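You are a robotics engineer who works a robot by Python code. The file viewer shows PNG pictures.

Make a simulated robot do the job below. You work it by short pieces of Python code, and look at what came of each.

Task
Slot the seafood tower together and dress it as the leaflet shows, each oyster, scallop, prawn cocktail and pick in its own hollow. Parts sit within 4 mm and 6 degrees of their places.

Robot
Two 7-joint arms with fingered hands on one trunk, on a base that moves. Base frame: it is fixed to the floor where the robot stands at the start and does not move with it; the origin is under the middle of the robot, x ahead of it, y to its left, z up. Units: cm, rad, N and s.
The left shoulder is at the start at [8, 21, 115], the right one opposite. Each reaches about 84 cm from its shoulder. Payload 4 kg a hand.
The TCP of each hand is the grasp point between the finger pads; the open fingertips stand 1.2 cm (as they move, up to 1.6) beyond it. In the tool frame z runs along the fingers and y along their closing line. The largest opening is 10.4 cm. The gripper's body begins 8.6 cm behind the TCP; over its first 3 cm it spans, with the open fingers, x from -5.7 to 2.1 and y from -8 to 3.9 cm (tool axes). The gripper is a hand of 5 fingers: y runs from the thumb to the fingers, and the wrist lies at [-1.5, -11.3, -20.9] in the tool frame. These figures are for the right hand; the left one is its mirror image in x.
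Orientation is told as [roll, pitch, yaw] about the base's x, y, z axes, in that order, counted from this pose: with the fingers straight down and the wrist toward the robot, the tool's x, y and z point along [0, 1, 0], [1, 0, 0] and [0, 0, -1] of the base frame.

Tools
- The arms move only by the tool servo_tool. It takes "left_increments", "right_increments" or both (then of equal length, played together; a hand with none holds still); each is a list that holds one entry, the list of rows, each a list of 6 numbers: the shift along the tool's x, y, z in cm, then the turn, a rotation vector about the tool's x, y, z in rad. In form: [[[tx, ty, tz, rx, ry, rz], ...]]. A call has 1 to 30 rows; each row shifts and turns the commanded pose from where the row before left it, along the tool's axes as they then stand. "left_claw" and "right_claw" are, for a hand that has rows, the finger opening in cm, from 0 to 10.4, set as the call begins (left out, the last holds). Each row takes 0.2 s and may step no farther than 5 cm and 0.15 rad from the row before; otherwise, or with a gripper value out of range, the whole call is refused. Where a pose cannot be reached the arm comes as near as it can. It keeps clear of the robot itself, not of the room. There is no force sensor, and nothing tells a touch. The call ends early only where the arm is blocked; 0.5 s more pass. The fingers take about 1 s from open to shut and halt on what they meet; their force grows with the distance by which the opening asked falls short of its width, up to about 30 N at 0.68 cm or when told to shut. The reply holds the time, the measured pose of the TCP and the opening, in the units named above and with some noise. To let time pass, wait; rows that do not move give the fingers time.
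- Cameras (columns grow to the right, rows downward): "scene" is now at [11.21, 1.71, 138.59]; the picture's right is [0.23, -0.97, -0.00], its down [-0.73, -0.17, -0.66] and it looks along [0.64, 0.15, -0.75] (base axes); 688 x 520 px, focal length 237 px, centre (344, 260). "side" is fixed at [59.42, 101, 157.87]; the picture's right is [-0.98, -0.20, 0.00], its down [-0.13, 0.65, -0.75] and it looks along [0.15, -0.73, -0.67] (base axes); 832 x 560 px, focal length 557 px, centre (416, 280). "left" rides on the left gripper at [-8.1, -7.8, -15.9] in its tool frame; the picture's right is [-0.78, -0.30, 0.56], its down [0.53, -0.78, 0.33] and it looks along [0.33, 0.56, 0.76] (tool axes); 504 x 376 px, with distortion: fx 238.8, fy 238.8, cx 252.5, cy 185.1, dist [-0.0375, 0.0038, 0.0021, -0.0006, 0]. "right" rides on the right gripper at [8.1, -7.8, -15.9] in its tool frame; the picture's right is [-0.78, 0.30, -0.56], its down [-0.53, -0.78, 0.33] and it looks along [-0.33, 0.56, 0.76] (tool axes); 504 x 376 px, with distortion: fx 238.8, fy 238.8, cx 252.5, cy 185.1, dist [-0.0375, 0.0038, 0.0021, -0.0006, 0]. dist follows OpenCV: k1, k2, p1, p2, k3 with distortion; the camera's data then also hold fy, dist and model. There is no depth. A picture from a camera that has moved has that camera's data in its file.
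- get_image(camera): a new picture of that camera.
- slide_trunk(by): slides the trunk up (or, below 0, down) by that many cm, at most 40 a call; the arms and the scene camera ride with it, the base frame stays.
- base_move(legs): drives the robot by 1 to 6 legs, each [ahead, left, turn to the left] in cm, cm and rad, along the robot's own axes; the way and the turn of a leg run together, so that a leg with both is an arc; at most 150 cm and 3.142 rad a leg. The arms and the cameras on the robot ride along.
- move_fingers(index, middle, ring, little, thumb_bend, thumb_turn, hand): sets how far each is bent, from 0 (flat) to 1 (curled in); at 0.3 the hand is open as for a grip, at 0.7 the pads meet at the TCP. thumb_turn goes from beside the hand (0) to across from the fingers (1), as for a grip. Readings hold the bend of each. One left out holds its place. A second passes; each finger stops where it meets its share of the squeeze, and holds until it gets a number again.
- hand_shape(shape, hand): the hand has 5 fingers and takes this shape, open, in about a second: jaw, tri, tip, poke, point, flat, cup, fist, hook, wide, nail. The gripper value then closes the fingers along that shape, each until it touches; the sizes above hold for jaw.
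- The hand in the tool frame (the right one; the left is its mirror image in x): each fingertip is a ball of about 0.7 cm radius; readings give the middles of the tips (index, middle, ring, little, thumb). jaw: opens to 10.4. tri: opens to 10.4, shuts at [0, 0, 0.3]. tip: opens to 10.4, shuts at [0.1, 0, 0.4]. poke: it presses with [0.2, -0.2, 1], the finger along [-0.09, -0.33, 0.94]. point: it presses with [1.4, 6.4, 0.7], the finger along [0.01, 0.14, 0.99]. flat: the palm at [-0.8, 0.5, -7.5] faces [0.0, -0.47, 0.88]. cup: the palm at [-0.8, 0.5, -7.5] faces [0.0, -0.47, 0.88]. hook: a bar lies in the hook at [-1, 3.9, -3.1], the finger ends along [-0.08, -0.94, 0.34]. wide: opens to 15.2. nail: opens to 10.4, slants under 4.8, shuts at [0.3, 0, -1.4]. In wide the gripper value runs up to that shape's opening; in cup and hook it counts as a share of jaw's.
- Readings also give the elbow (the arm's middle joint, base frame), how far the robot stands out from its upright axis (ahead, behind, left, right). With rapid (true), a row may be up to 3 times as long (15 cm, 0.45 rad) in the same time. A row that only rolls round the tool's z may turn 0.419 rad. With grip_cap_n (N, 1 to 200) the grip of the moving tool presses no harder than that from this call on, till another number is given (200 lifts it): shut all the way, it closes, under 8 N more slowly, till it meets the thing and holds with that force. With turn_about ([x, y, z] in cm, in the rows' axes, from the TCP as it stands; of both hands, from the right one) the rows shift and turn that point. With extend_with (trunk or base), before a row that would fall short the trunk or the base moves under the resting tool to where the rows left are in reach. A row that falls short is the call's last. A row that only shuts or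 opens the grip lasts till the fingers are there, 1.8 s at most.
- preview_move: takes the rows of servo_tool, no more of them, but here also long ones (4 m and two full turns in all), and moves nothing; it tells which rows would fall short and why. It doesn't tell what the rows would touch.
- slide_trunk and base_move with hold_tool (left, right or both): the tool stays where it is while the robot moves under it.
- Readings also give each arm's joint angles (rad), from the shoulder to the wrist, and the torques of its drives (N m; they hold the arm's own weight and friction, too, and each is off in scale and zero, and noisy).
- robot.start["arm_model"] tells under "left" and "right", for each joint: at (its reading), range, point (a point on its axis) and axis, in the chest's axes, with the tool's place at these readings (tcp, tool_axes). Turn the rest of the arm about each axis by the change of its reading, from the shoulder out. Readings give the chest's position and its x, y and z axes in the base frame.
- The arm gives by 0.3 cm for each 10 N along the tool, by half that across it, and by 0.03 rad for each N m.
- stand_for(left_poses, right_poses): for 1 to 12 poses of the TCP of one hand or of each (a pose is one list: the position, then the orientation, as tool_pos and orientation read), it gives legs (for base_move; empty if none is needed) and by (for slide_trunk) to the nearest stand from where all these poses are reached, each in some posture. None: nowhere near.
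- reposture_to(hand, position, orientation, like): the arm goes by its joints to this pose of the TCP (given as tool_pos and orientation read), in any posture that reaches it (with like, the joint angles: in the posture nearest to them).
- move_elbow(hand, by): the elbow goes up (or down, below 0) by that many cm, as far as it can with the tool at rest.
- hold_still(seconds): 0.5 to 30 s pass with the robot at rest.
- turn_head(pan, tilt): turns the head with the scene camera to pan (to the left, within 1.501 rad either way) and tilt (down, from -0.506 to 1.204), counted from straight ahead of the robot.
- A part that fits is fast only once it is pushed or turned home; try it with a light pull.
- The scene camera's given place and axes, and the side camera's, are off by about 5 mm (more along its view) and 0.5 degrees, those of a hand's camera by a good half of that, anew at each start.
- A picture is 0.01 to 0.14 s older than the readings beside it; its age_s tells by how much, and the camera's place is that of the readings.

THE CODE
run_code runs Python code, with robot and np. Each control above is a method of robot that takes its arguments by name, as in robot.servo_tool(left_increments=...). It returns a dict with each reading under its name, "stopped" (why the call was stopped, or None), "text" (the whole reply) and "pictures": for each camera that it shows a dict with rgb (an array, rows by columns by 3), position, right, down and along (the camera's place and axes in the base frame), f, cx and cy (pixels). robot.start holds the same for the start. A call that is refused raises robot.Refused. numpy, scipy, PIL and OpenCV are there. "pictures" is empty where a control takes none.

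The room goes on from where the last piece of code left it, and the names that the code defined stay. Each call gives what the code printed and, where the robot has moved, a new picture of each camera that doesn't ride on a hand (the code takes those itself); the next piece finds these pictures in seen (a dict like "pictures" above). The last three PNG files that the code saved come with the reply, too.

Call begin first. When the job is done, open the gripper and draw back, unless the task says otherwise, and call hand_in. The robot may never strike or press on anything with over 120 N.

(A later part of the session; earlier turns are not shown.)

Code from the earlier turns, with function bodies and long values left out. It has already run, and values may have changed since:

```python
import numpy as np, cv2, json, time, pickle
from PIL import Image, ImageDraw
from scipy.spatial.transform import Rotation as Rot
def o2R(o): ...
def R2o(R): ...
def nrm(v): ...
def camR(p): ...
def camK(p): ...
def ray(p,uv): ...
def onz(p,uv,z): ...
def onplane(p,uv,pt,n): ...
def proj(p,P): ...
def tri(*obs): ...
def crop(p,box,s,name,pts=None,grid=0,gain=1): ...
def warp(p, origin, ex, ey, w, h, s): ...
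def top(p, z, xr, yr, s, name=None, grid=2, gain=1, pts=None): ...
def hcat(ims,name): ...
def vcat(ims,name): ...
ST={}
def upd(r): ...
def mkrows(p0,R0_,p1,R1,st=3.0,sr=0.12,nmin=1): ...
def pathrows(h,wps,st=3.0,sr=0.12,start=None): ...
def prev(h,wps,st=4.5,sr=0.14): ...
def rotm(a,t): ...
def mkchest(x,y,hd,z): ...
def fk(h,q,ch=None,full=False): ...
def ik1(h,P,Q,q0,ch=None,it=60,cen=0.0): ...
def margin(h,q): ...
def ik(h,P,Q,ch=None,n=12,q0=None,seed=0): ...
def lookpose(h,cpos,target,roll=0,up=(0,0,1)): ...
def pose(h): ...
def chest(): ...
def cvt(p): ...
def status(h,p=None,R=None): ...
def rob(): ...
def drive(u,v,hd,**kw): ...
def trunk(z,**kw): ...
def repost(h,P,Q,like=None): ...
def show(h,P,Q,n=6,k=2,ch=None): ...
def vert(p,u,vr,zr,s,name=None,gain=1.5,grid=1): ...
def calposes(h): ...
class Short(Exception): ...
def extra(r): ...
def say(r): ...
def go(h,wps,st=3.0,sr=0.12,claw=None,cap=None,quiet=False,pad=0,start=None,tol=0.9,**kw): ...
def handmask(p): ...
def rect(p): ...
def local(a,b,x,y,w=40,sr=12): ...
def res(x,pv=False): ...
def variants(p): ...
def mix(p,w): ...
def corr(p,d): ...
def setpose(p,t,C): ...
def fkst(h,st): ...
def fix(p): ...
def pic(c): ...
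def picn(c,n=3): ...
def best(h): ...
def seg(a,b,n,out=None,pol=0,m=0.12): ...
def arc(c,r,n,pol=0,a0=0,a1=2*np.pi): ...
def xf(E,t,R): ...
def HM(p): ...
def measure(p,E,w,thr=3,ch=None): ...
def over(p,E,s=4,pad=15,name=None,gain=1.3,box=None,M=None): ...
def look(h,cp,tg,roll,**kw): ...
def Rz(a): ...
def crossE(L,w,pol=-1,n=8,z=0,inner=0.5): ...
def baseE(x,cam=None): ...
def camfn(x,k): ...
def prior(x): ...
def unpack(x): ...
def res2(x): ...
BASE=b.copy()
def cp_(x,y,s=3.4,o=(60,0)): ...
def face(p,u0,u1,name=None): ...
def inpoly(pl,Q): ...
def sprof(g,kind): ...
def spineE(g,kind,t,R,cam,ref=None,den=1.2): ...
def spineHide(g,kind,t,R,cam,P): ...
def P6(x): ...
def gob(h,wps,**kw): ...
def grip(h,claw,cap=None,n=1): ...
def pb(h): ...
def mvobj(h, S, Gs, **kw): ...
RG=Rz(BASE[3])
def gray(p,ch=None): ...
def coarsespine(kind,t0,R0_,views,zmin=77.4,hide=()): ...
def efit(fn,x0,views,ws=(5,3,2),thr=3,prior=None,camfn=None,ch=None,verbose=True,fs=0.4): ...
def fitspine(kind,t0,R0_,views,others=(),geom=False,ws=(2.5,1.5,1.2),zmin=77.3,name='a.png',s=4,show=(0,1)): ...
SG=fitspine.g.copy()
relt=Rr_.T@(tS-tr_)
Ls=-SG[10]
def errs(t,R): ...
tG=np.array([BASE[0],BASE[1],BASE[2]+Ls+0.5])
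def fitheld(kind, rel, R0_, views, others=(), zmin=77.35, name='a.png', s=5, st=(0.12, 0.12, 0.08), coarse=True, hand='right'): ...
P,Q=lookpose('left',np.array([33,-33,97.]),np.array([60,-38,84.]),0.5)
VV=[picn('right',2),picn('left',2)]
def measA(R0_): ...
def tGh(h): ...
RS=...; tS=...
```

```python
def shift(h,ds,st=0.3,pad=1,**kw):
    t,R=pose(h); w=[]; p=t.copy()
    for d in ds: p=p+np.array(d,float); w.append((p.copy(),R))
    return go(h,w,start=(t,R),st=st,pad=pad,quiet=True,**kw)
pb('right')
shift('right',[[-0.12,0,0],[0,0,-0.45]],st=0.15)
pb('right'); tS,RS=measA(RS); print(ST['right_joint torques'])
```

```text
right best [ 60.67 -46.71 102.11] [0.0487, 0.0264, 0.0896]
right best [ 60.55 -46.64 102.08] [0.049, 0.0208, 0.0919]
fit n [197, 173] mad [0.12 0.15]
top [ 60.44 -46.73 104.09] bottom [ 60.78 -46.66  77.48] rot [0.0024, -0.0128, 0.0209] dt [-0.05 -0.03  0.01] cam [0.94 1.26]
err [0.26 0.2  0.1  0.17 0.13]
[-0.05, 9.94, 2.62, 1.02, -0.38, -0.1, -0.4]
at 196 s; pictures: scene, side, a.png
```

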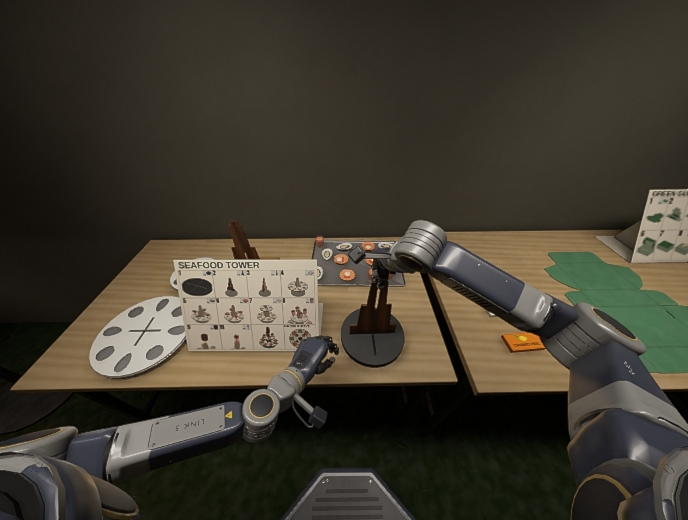

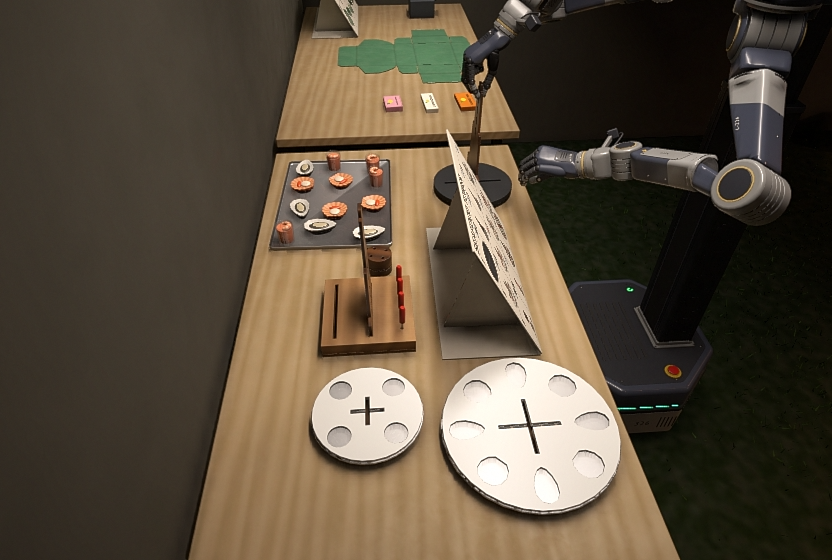

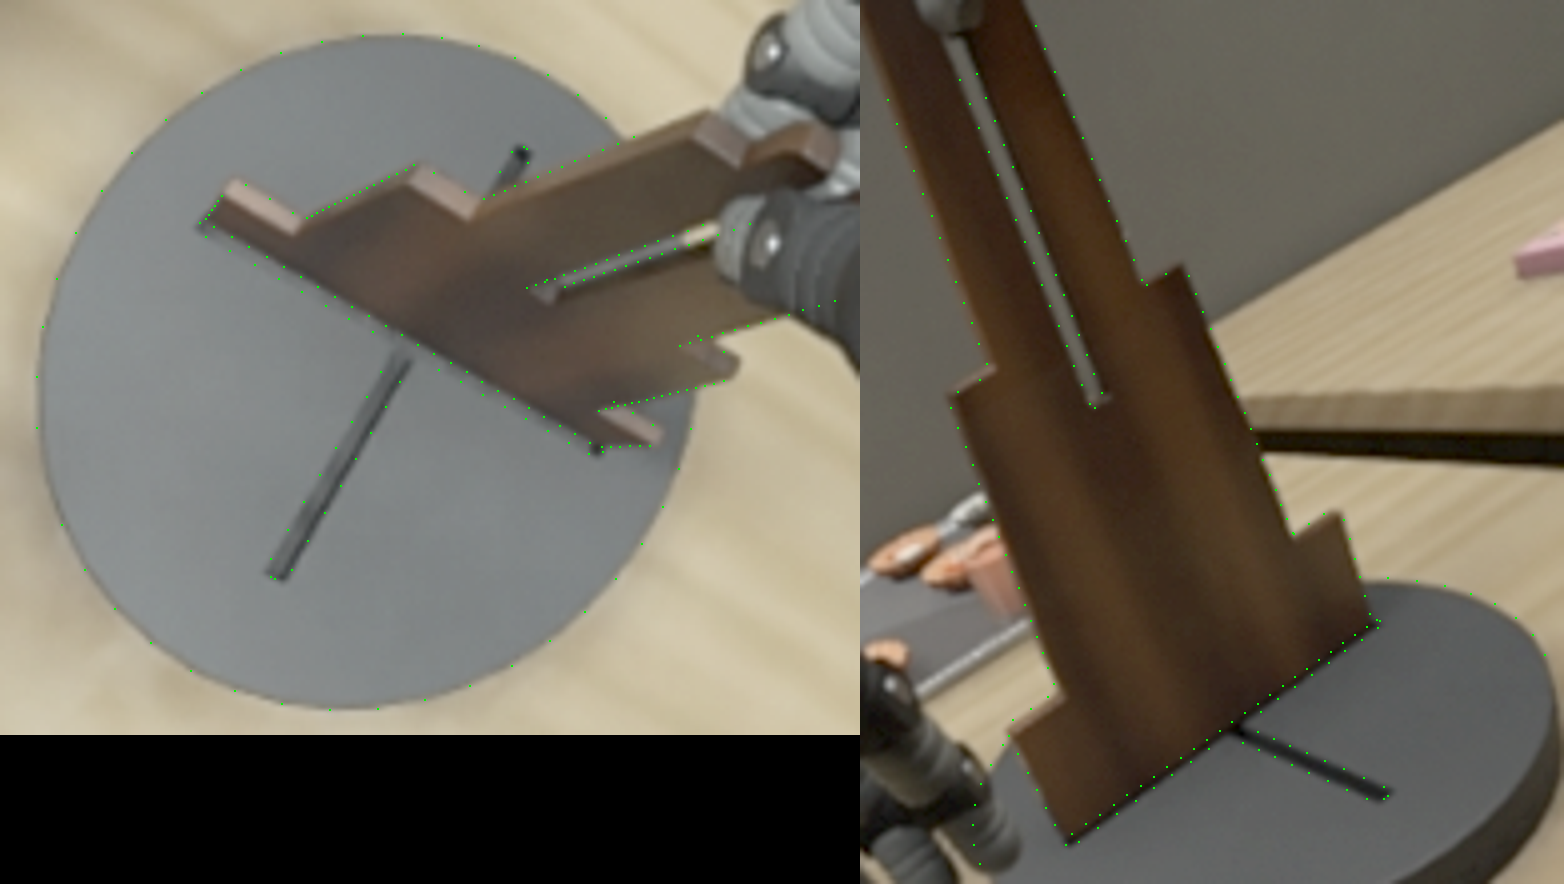

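```python
shift('right',[[0,0,0.75]],st=0.2); pb('right'); print(ST['right_joint torques'])
tS,RS=measA(RS)
```

```text
right best [ 60.56 -46.64 102.5 ] [0.0469, 0.0266, 0.0891]
[-0.71, 12.47, 5.08, 2.35, -0.76, 0.73, -0.25]
fit n [201, 191] mad [0.15 0.18]
top [ 60.5  -46.72 104.45] bottom [ 60.71 -46.64  77.84] rot [0.0031, -0.0081, 0.0129] dt [-0.02 -0.02 -0.04] cam [1.32 0.82]
err [0.25 0.07 0.12 0.53 0.49]
at 198 s; pictures: scene, side, a.png
```

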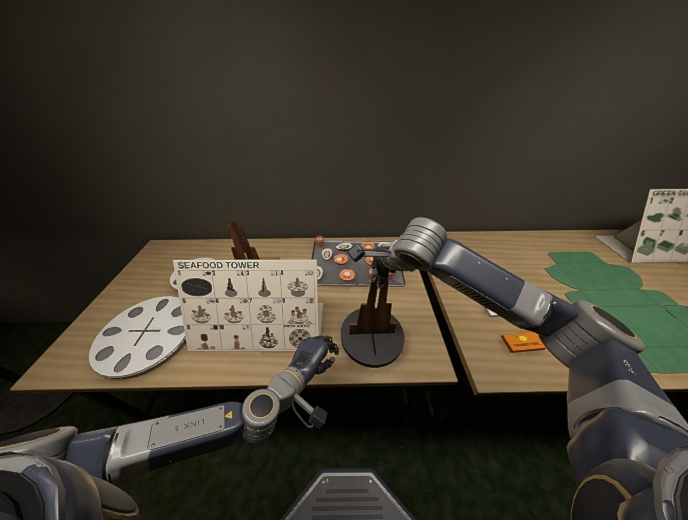

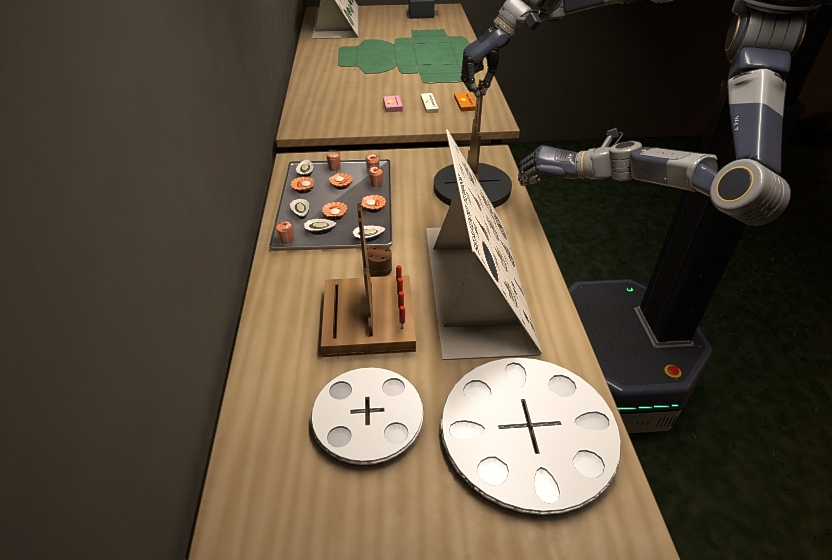

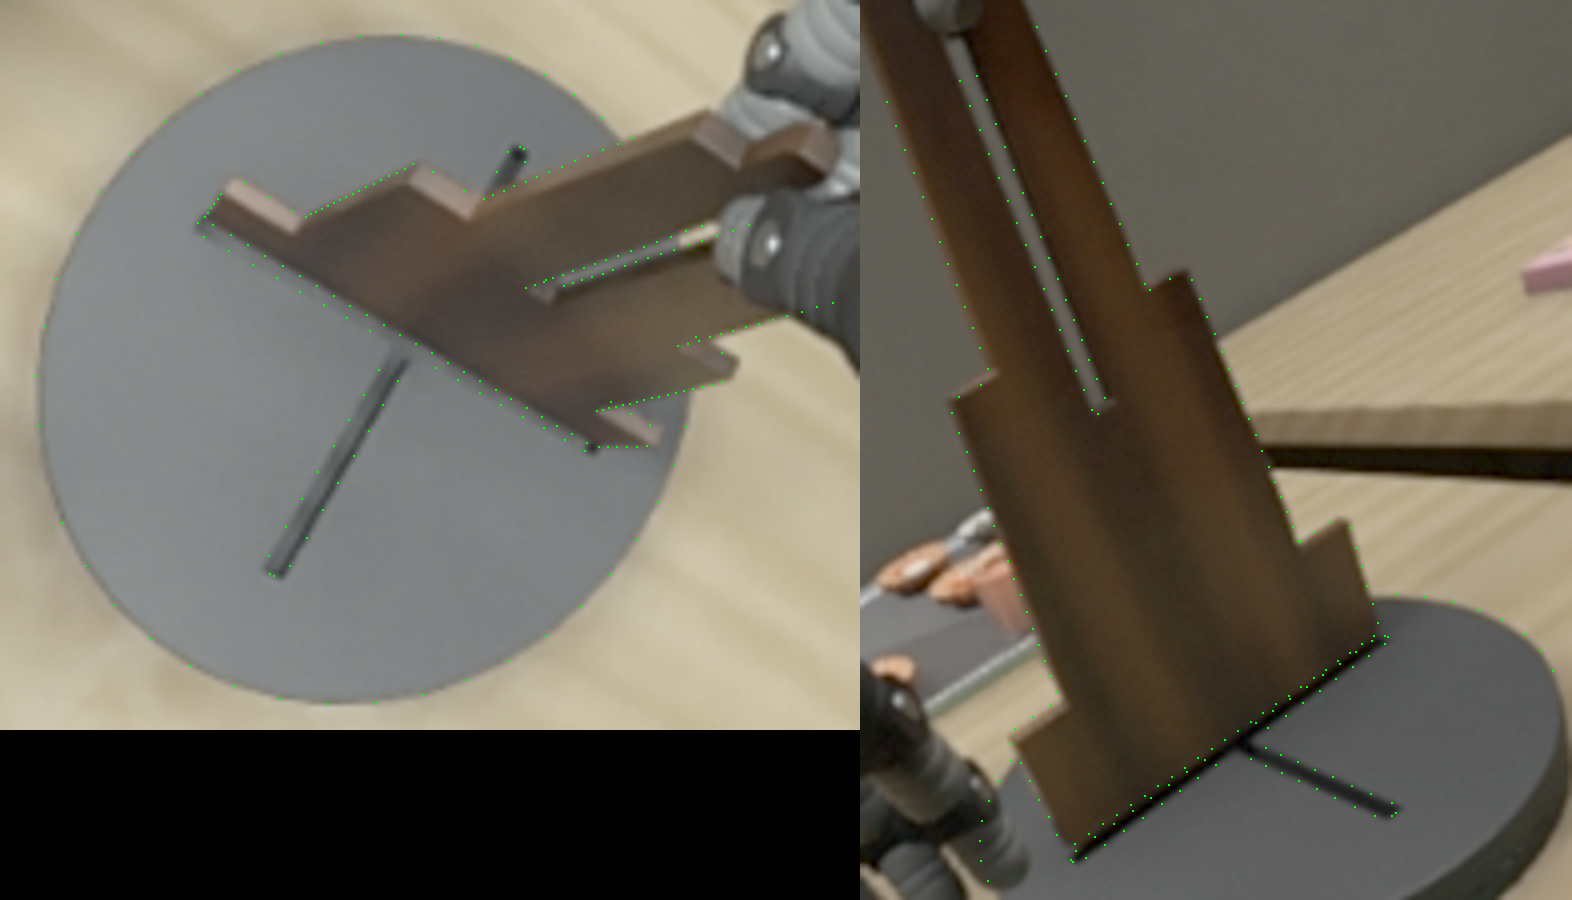

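```python
def nudge(h,d,yaw=0,n=1,pad=2,rot=None):
    t,R=pose(h); Q=(Rz(yaw) if rot is None else Rot.from_rotvec(rot).as_matrix())@R
    rows=mkrows(t,R,t+np.array(d,float),Q,5,0.14,n)+[[0.]*6]*pad
    return say(robot.servo_tool(**{h+'_increments':[rows]}))
for it in range(3):
    e=errs(tS,RS)
    if np.abs(e[:2]).max()<0.09 and abs(e[2])<0.13: break
    nudge('right',[-(e[0]+e[1])/2*0.85,-e[2]*0.85,0],yaw=(e[0]-e[1])/14.9*0.85,n=2,pad=3)
    tS,RS=measA(RS)
e=errs(tS,RS)
if np.abs(e[:2]).max()<0.11 and abs(e[2])<0.16:
    nudge('right',[0,0,-0.7],n=4); pb('right'); print(ST['right_joint torques']); tS,RS=measA(RS)
```

```text
fit n [190, 177] mad [0.15 0.14]
top [ 60.4  -46.83 104.42] bottom [ 60.39 -46.73  77.81] rot [0.0037, 0.0002, 0.0252] dt [-0.01 -0.   -0.01] cam [0.87 1.02]
err [-0.16 -0.16  0.04  0.5   0.45]
fit n [184, 177] mad [0.16 0.15]
top [ 60.49 -46.89 104.44] bottom [ 60.37 -46.79  77.83] rot [0.0039, 0.0045, 0.0262] dt [ 0.    0.02 -0.03] cam [1.55 0.97]
err [-0.19 -0.18 -0.02  0.53  0.47]
fit n [189, 172] mad [0.12 0.13]
top [ 60.68 -46.84 104.34] bottom [ 60.34 -46.72  77.74] rot [0.0049, 0.0125, 0.0151] dt [-0.04 -0.03 -0.01] cam [0.92 1.31]
err [-0.14 -0.29  0.05  0.44  0.37]
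at 201 s; pictures: scene, side, a.png
```

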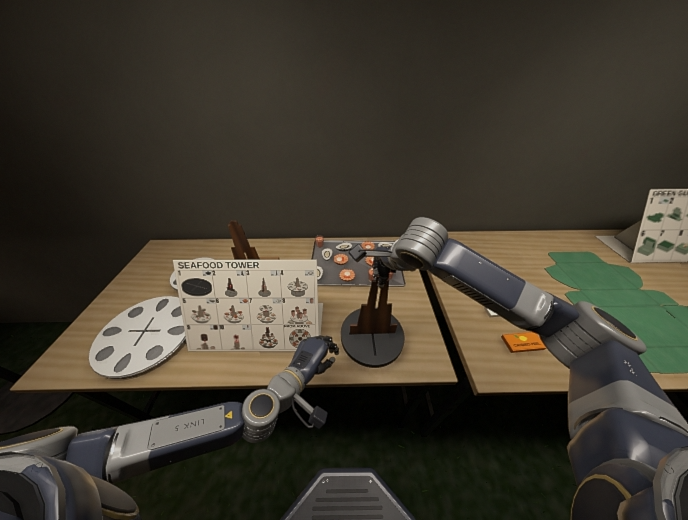

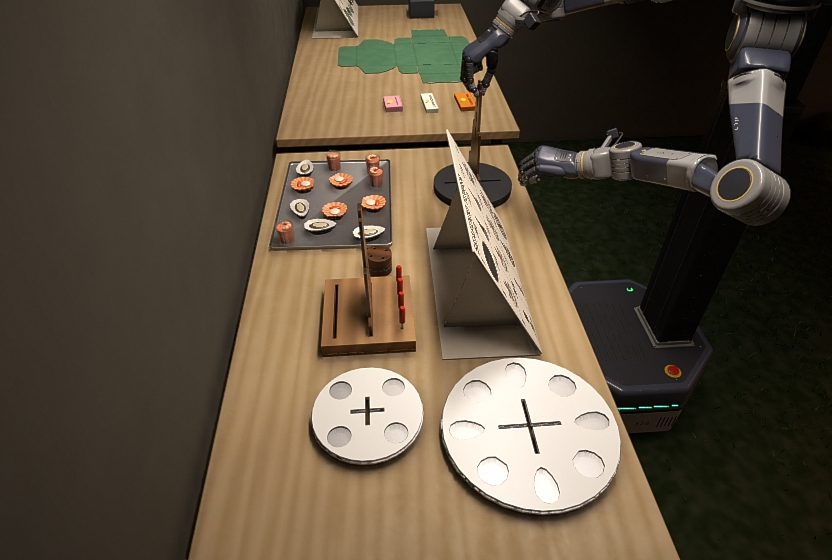

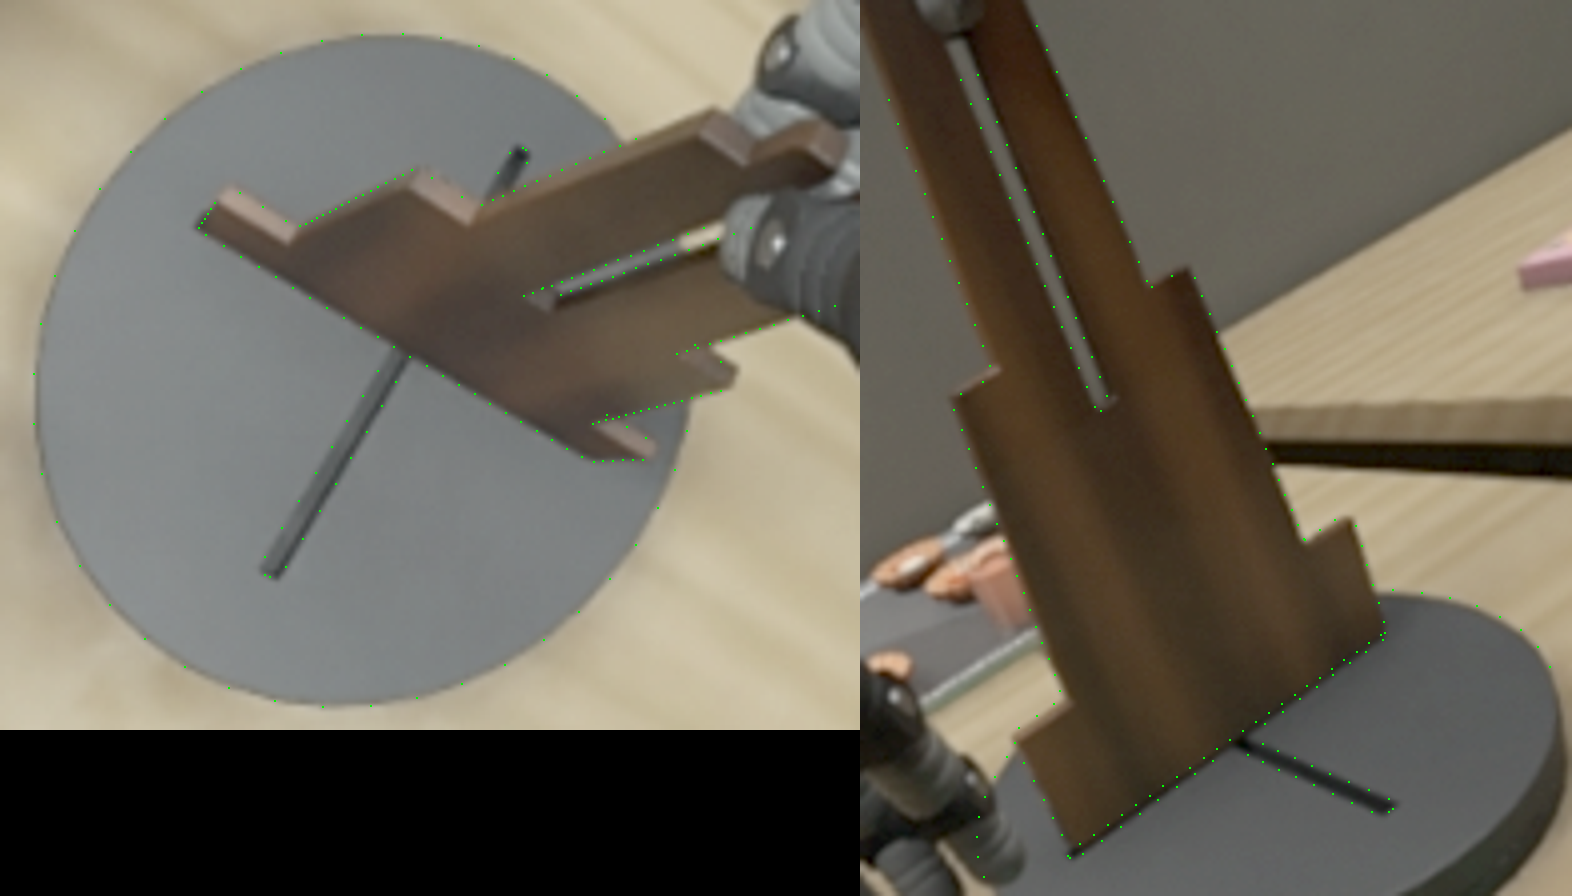

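```python
def rowsw(h,ds,rots=None):
    t,R=pose(h); rows=[]
    for i,d in enumerate(ds):
        rv=np.zeros(3) if rots is None else R.T@np.array(rots[i],float)
        rows.append([float(x) for x in np.r_[R.T@np.array(d,float),rv]]); R=R@Rot.from_rotvec(rv).as_matrix()
    return rows
def play(h,ds,rots=None,**kw): return say(robot.servo_tool(**{h+'_increments':[rowsw(h,ds,rots)]},**kw))
nudge('right',[0.15,-0.03,-0.1],yaw=0.006,n=2,pad=2)
n=28; k=np.arange(n+1); path=np.c_[0.22*np.sin(k*2*np.pi/7),0*k,-0.42*k/n]
play('right',list(np.diff(path,axis=0))+[[0,0,0]])
pb('right'); print(ST['right_joint torques']); tS,RS=measA(RS)
```

```text
right best [ 60.74 -46.72 102.09] [0.0469, 0.0264, 0.1071]
[-0.22, 10.97, 3.59, 1.84, -0.46, 0.29, -0.35]
fit n [188, 163] mad [0.14 0.17]
top [ 60.71 -46.75 104.07] bottom [ 60.04 -46.76  77.47] rot [0.0006, 0.025, 0.0377] dt [ 0.01  0.03 -0.02] cam [1.54 2.09]
err [-0.61 -0.42  0.01  0.14  0.13]
at 208 s; pictures: scene, side, a.png
```

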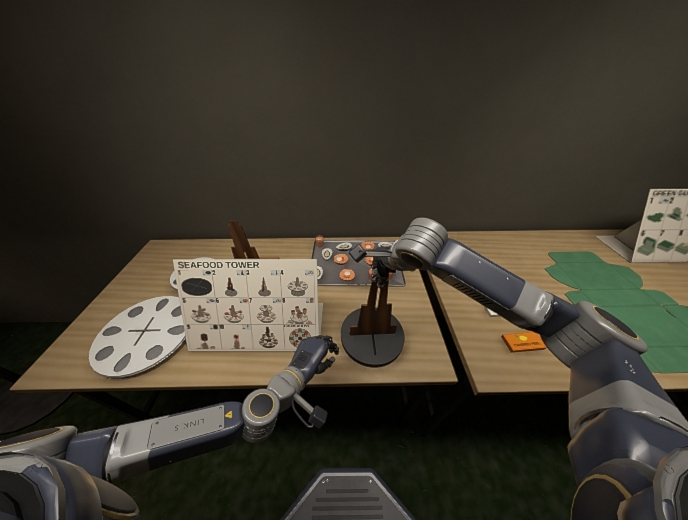

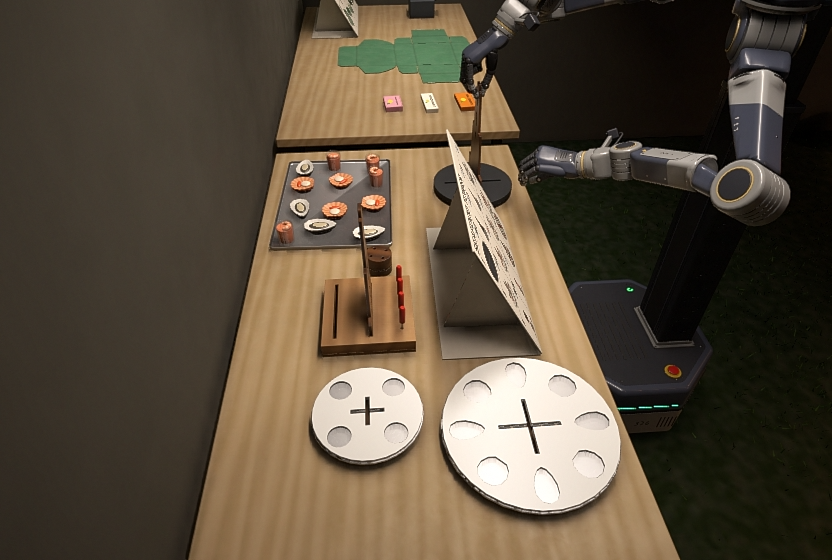

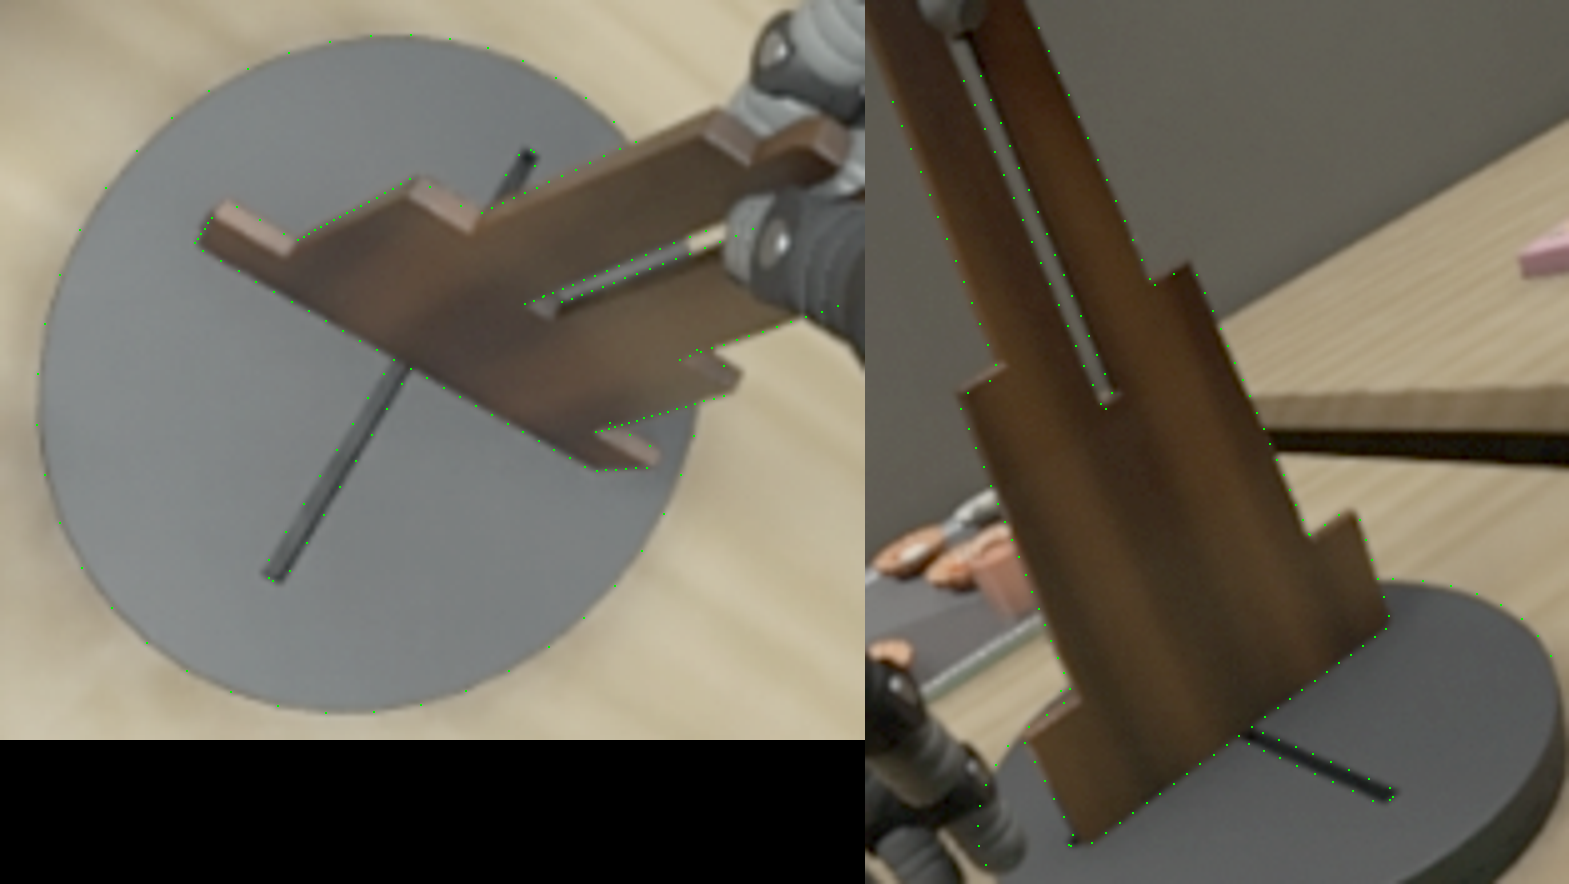

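```python
SG[10]=-26.73; Ls=26.73
nudge('right',[0,0,1.0],n=3,pad=1); tS,RS=measA(RS)
RGc=RG@rotm([1,0,0],-0.035)
def pc(h,R):  # pose with the left corner h above the base
    c=np.array(BASE[:3])+RG@[0,7.40,h]; return c-R@np.array([0,7.45,-Ls]),R
mvobj('right',(tS,RS),[pc(0.35,RGc)],st=0.3,sr=0.015,pad=1)
for it in range(5):
    tS,RS=measA(RGc); e=errs(tS,RS)
    du=-e[0]; yaw=(e[0]-e[1])/14.9
    if abs(e[0])>0.35 or abs(e[0]-e[1])>0.35 or abs(e[2]+0.05)>0.18:
        nudge('right',[-(e[0]+e[1])/2,-(e[2]+0.05),0.3-e[3]],yaw=yaw,n=2,pad=1); continue
    z0=best('right')[0][2]; dz=-(e[3]+0.3)
    play('right',[[du,0,dz*0.15],[0,0,dz*0.25],[0,0,dz*0.3],[0,0,dz*0.3],[0,0,0]])
    z1=best('right')[0][2]; print('down asked %.2f got %.2f'%(dz,z1-z0),ST['right_joint torques'])
    tS,RS=measA(RS); break
```

```text
fit n [204, 180] mad [0.21 0.19]
top [ 60.77 -46.88 104.89] bottom [ 60.42 -46.58  78.17] rot [0.0115, 0.0126, 0.0255] dt [ 0.01 -0.01 -0.04] cam [1.32 1.76]
err [-0.13 -0.13  0.19  0.92  0.75]
right pos [ 60.58 -45.84 102.65] ori [0.002, 0.019, 0.107] open 0.03 err [-0.01  0.05 -0.04] 0.003 q [ 0.53  1.26 -1.3   1.75  0.77 -1.53  0.96] elb [ 39.37 -75.23 114.14] t 210
fit n [180, 185] mad [0.13 0.16]
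top [ 60.47 -45.86 104.68] bottom [ 60.34 -46.58  77.96] rot [-0.0266, 0.0056, 0.0243] dt [-0.01 -0.03 -0.05] cam [1.32 2.02]
err [-0.21 -0.22  0.19  0.43  0.82]
fit n [195, 187] mad [0.14 0.13]
top [ 60.73 -46.1  104.62] bottom [ 60.65 -46.92  77.9 ] rot [-0.0306, 0.004, 0.025] dt [-0.04 -0.05 -0.02] cam [0.92 2.59]
err [ 0.09  0.09 -0.16  0.34  0.79]
down asked -0.64 got -0.38 [-1.13, 9.58, 3.0, 1.72, -0.25, 0.54, -0.22]
fit n [194, 181] mad [0.1  0.16]
top [ 60.63 -46.17 104.26] bottom [ 60.8  -46.82  77.54] rot [-0.0244, -0.0058, 0.0279] dt [-0.05 -0.11 -0.  ] cam [1.24 2.8 ]
err [ 0.23  0.27 -0.07  0.02  0.39]
at 212 s; pictures: scene, side, a.png
```

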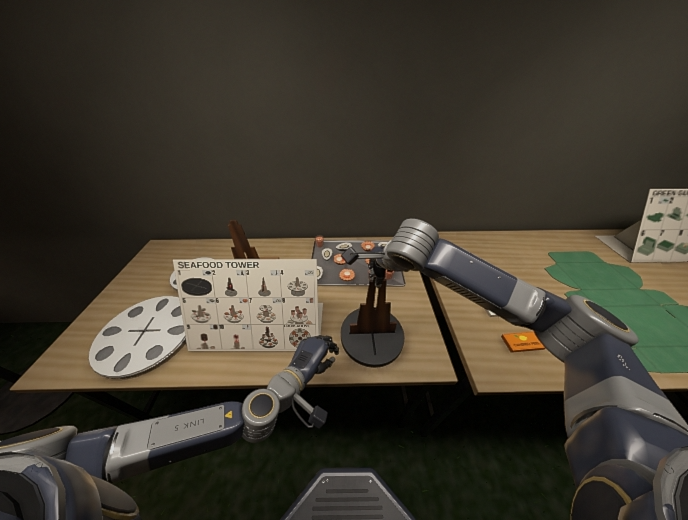

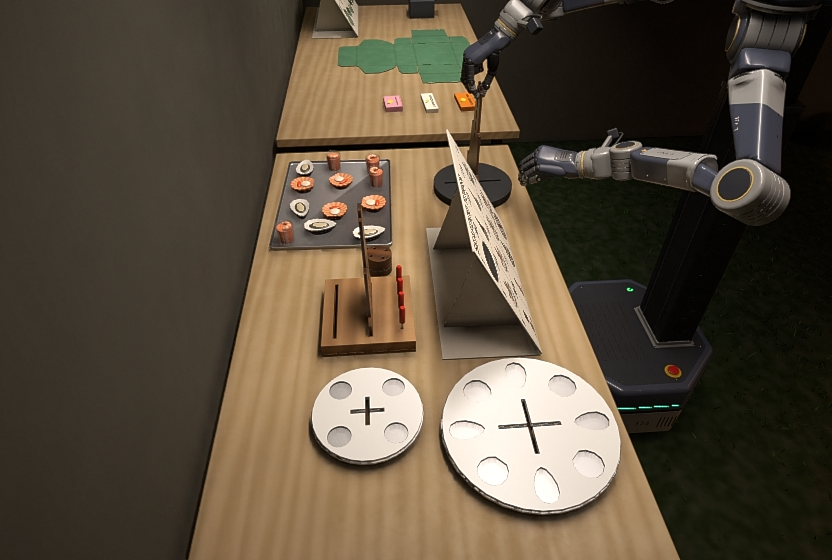

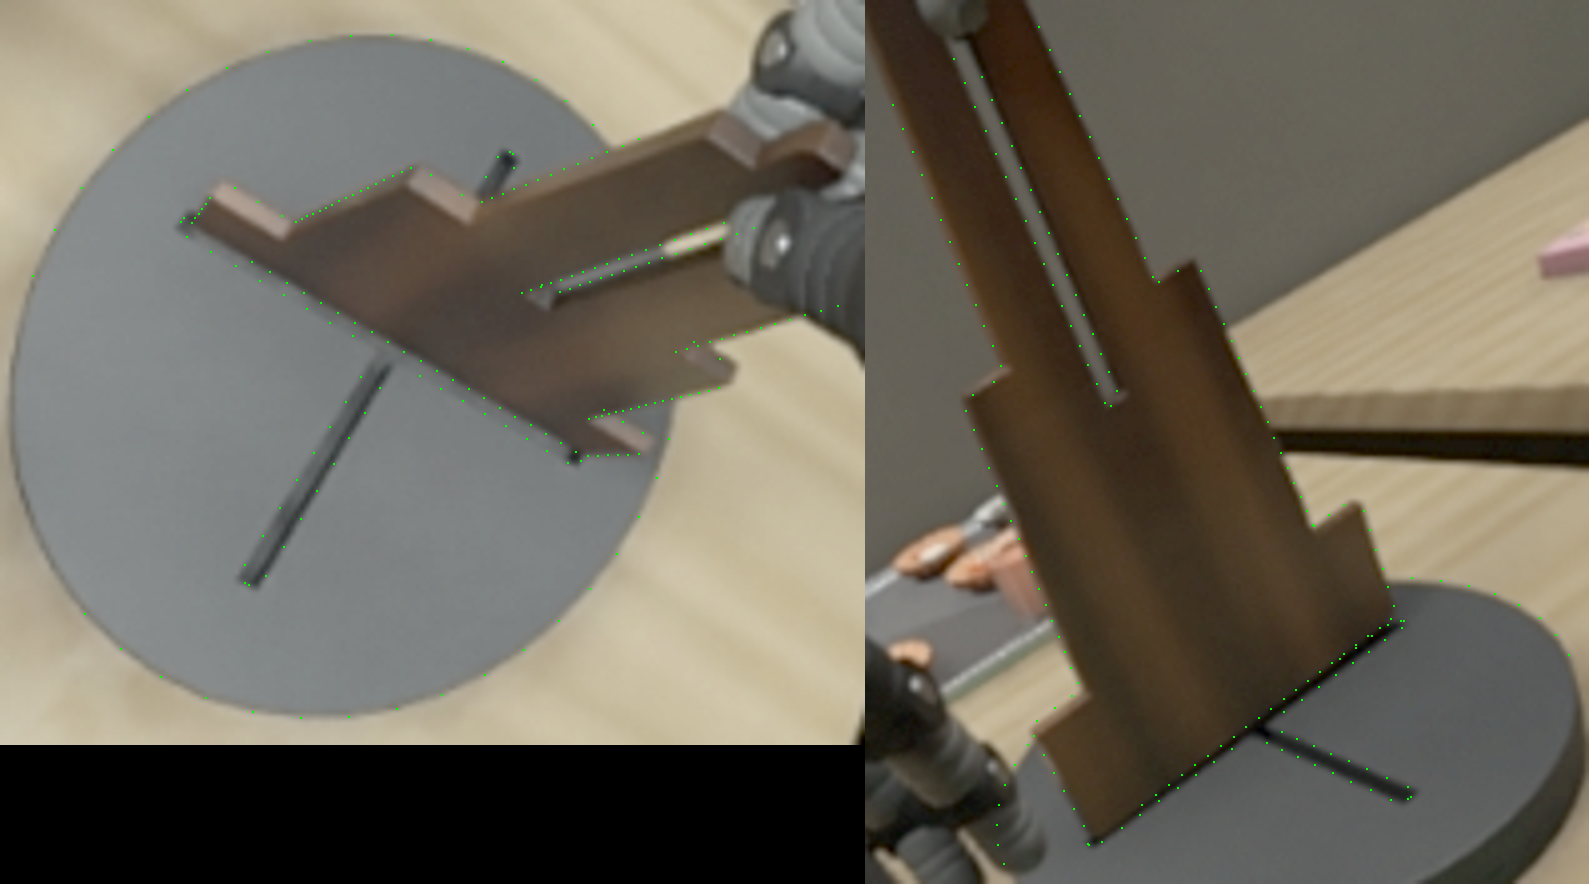

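```python
for it in range(6):
    e=errs(tS,RS)
    if e[3]<-0.12 and abs(e[0])<0.16: print('in'); break
    d=np.array([-e[0]*0.9,-(e[2]+0.05)*0.7,0]); y=(e[0]-e[1])/14.9*0.8; d[0]+=y*7.45
    play('right',[[0,0,0.3],[0,0,0.3],d/2,d/2,[0,0,0],[0,0,-0.2],[0,0,-0.2],[0,0,-0.2],[0,0,0]],rots=[[0,0,0]]*2+[[0,0,y/2]]*2+[[0,0,0]]*5)
    pb('right'); print(ST['right_joint torques']); tS,RS=measA(RS)
```

```text
right best [ 60.48 -46.17 102.19] [0.0017, 0.0139, 0.1051]
[-1.44, 9.98, 3.22, 1.74, -0.22, 0.57, -0.32]
fit n [179, 164] mad [0.11 0.17]
top [ 60.37 -46.21 104.19] bottom [ 60.26 -46.97  77.47] rot [-0.0286, 0.0047, 0.0236] dt [-0.03 -0.06  0.  ] cam [1.24 2.64]
err [-0.29 -0.31 -0.2  -0.07  0.36]
right best [ 60.85 -46.07 102.09] [0.0019, 0.0167, 0.1067]
[-0.17, 11.72, 4.58, 2.72, -0.94, 0.55, -0.23]
fit n [185, 168] mad [0.14 0.14]
top [ 60.77 -46.09 104.06] bottom [ 60.49 -46.82  77.34] rot [-0.027, 0.0109, 0.0229] dt [-0.01 -0.05 -0.02] cam [1.17 2.32]
err [-0.05 -0.08 -0.06 -0.19  0.21]
in
at 216 s; pictures: scene, side, a.png
```

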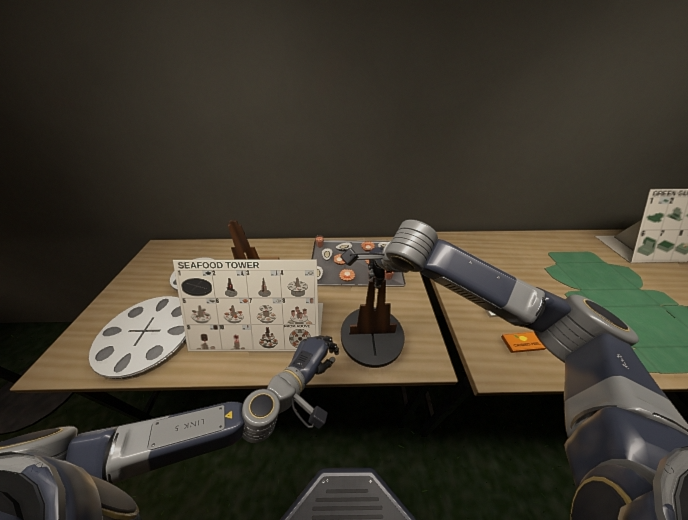

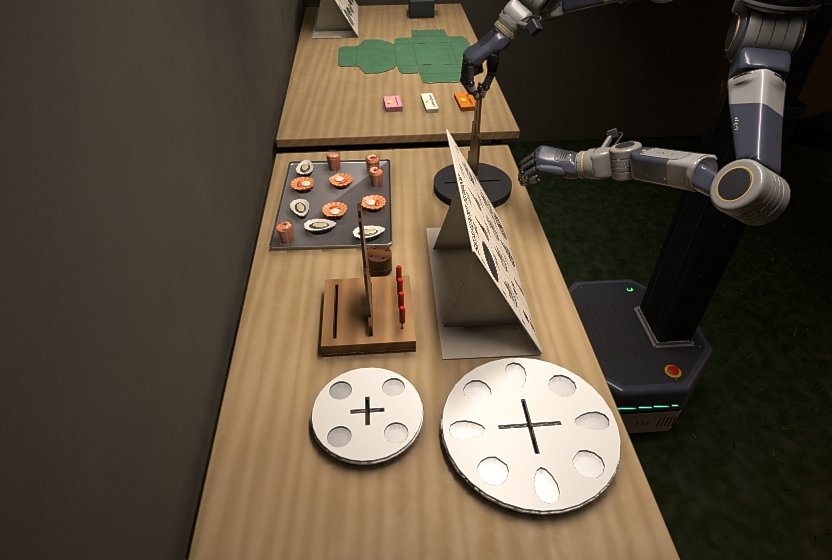

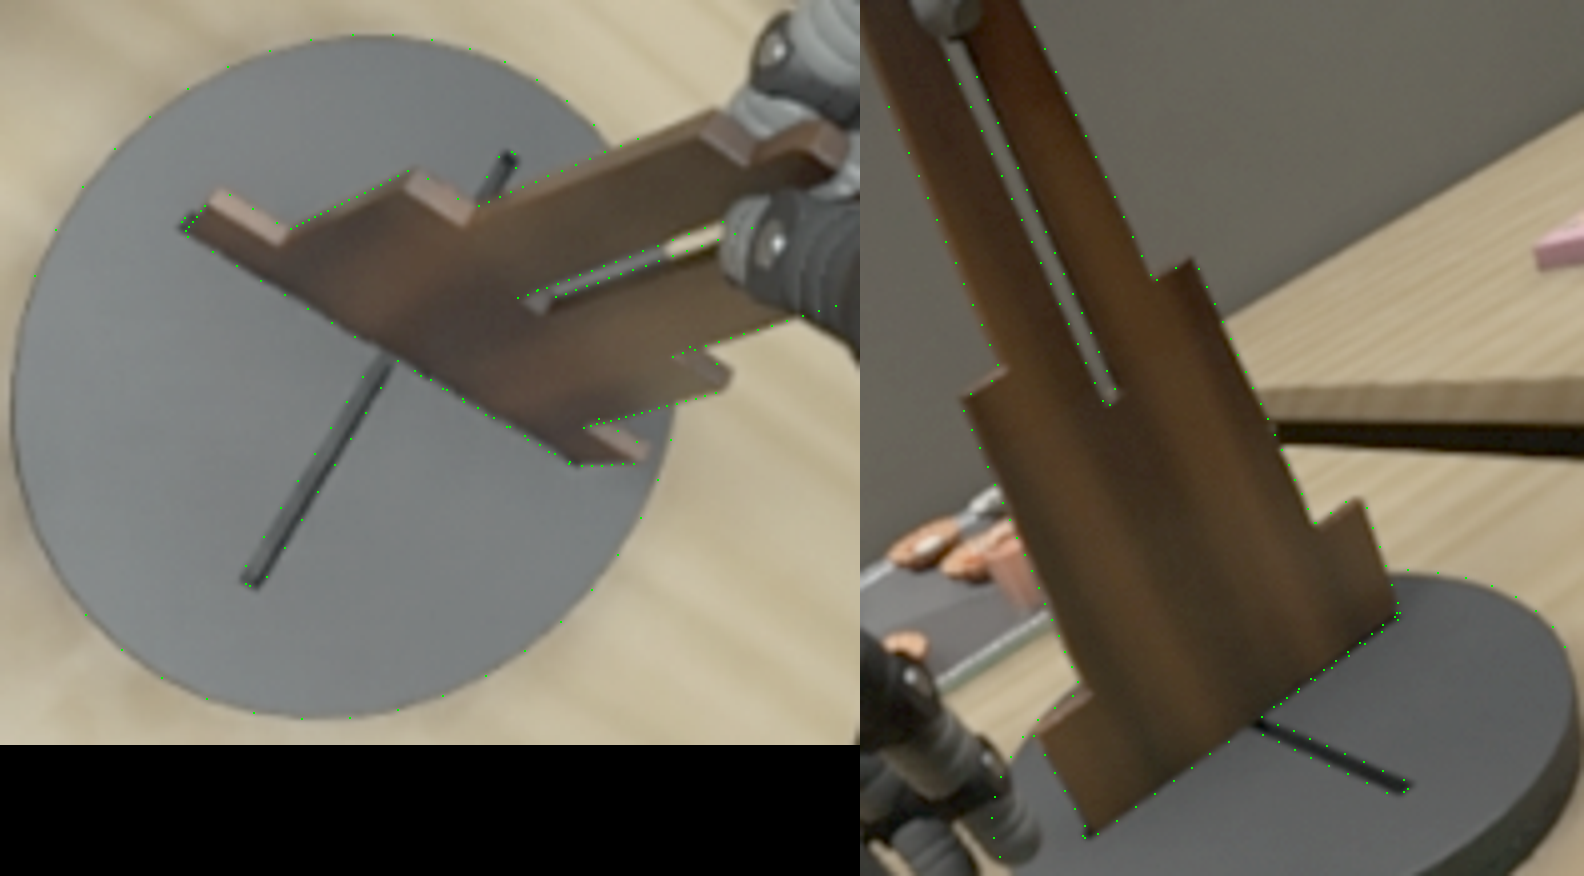

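```python
play('right',[[0,0,-0.15]]*4+[[0,0,0]]); pb('right'); print(ST['right_joint torques']); tS,RS=measA(RS)
e=errs(tS,RS)
if e[4]<-0.2:
    mvobj('right',(tS,RS),[(tGh(-1.0),RG)],st=0.2,sr=0.008,pad=1); print(ST['right_joint torques']); tS,RS=measA(RG)
```

```text
right best [ 60.72 -46.   101.33] [0.0026, 0.0176, 0.1065]
[-0.32, 12.53, 4.84, 3.07, -0.88, 0.61, -0.26]
fit n [169, 150] mad [0.13 0.15]
top [ 60.65 -46.   103.32] bottom [ 60.49 -46.73  76.6 ] rot [-0.0273, 0.0066, 0.0227] dt [-0.   -0.03 -0.01] cam [1.25 2.21]
err [-0.05 -0.08  0.03 -0.93 -0.52]
right pos [ 60.53 -46.54 101.16] ori [0.029, 0.009, 0.105] open 0.03 err [-0.11  0.16  0.09] 0.004 q [ 0.58  1.21 -1.33  1.76  0.74 -1.47  0.95] elb [ 38.13 -76.38 112.96] t 218
[-1.1, 12.14, 4.63, 2.71, -0.76, 0.7, -0.26]
fit n [164, 143] mad [0.14 0.16]
top [ 60.43 -46.73 103.11] bottom [ 60.48 -46.78  76.38] rot [-0.0018, -0.0017, 0.0223] dt [-0.02 -0.05 -0.03] cam [1.53 3.02]
err [-0.05 -0.1  -0.02 -0.97 -0.94]
at 218 s; pictures: scene, side, a.png
```

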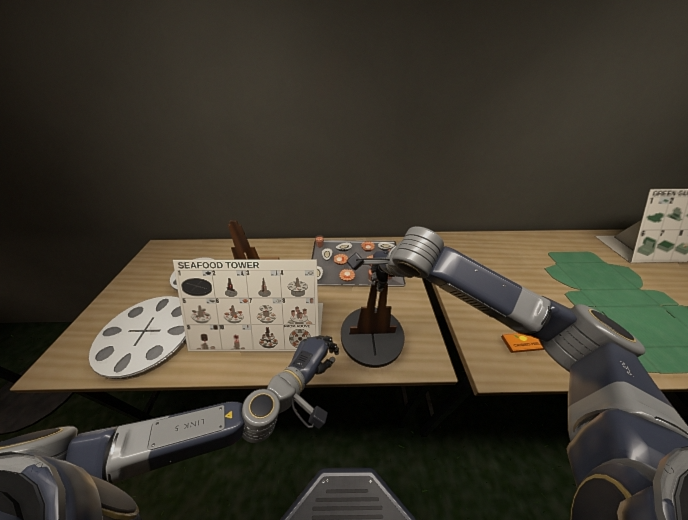

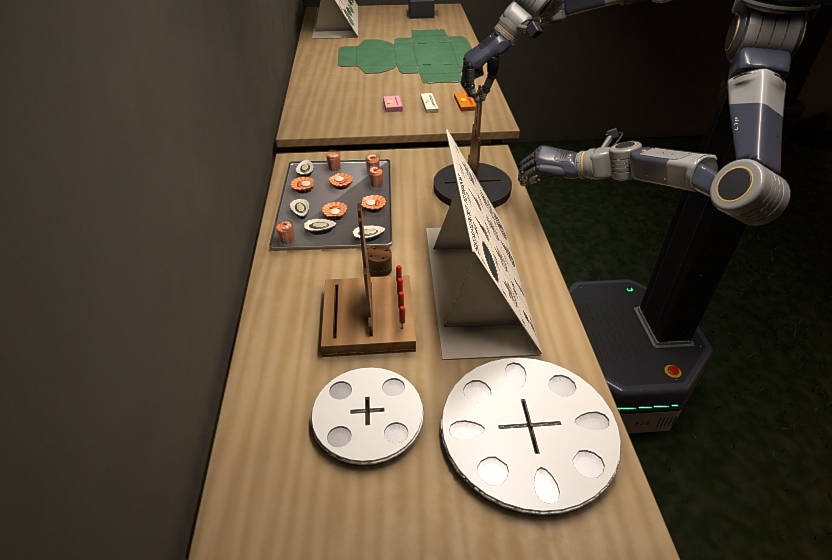

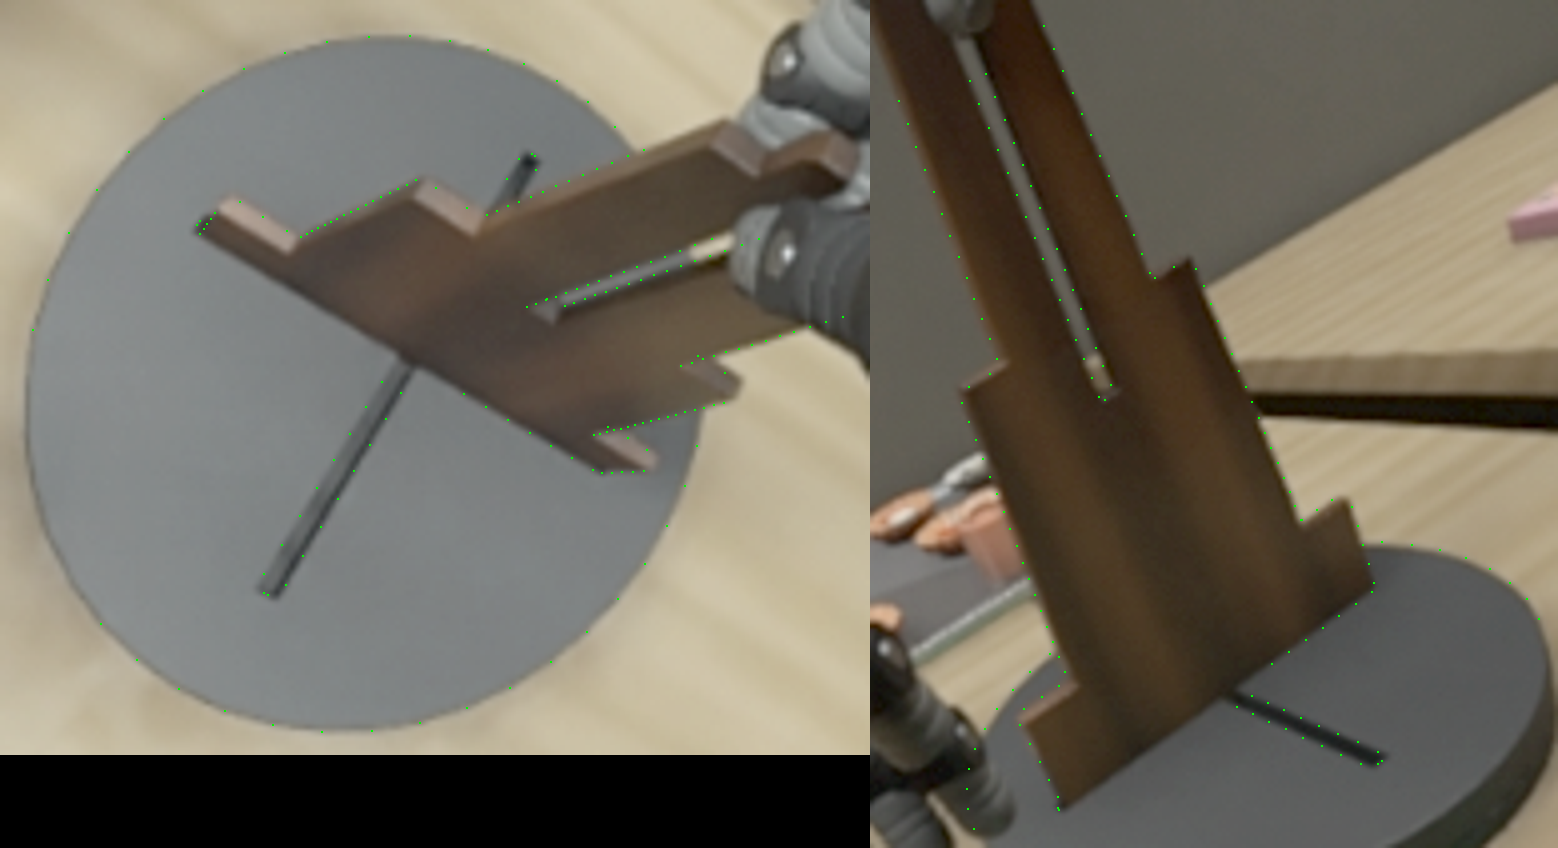

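```python
def tq(h): return np.array(ST[h+'_joint torques'])
z0=best('right')[0][2]; T0=tq('right')
for i in range(5):
    play('right',[[0,0,-0.15]]*2+[[0,0,0]]); z=best('right')[0][2]; lag=z-(z0-0.3*(i+1))
    print(i,'z %.2f lag %.2f'%(z,lag),tq('right')-T0)
    if lag>0.3: break
status('left'); print(rob())
```

```text
0 z 100.76 lag -0.08 [ 0.26 -0.36  0.4  -0.25 -0.06  0.04 -0.02]
1 z 100.72 lag 0.17 [ 0.08 -2.51 -1.62 -0.84  0.27 -0.2  -0.07]
2 z 100.66 lag 0.42 [ 0.41 -3.09 -3.27 -1.44  0.78 -0.64 -0.13]
left pos [ 48.9  -34.37  85.76] ori [-0.275, -0.537, -0.313] open 0.41 q [ 1.19  0.88 -2.42  1.89 -0.88 -0.62  1.95] elb [ 23.23   5.51 106.15] t 220
[  7.7  -38.38   0.01 124.05]
at 220 s; pictures: scene, side
```

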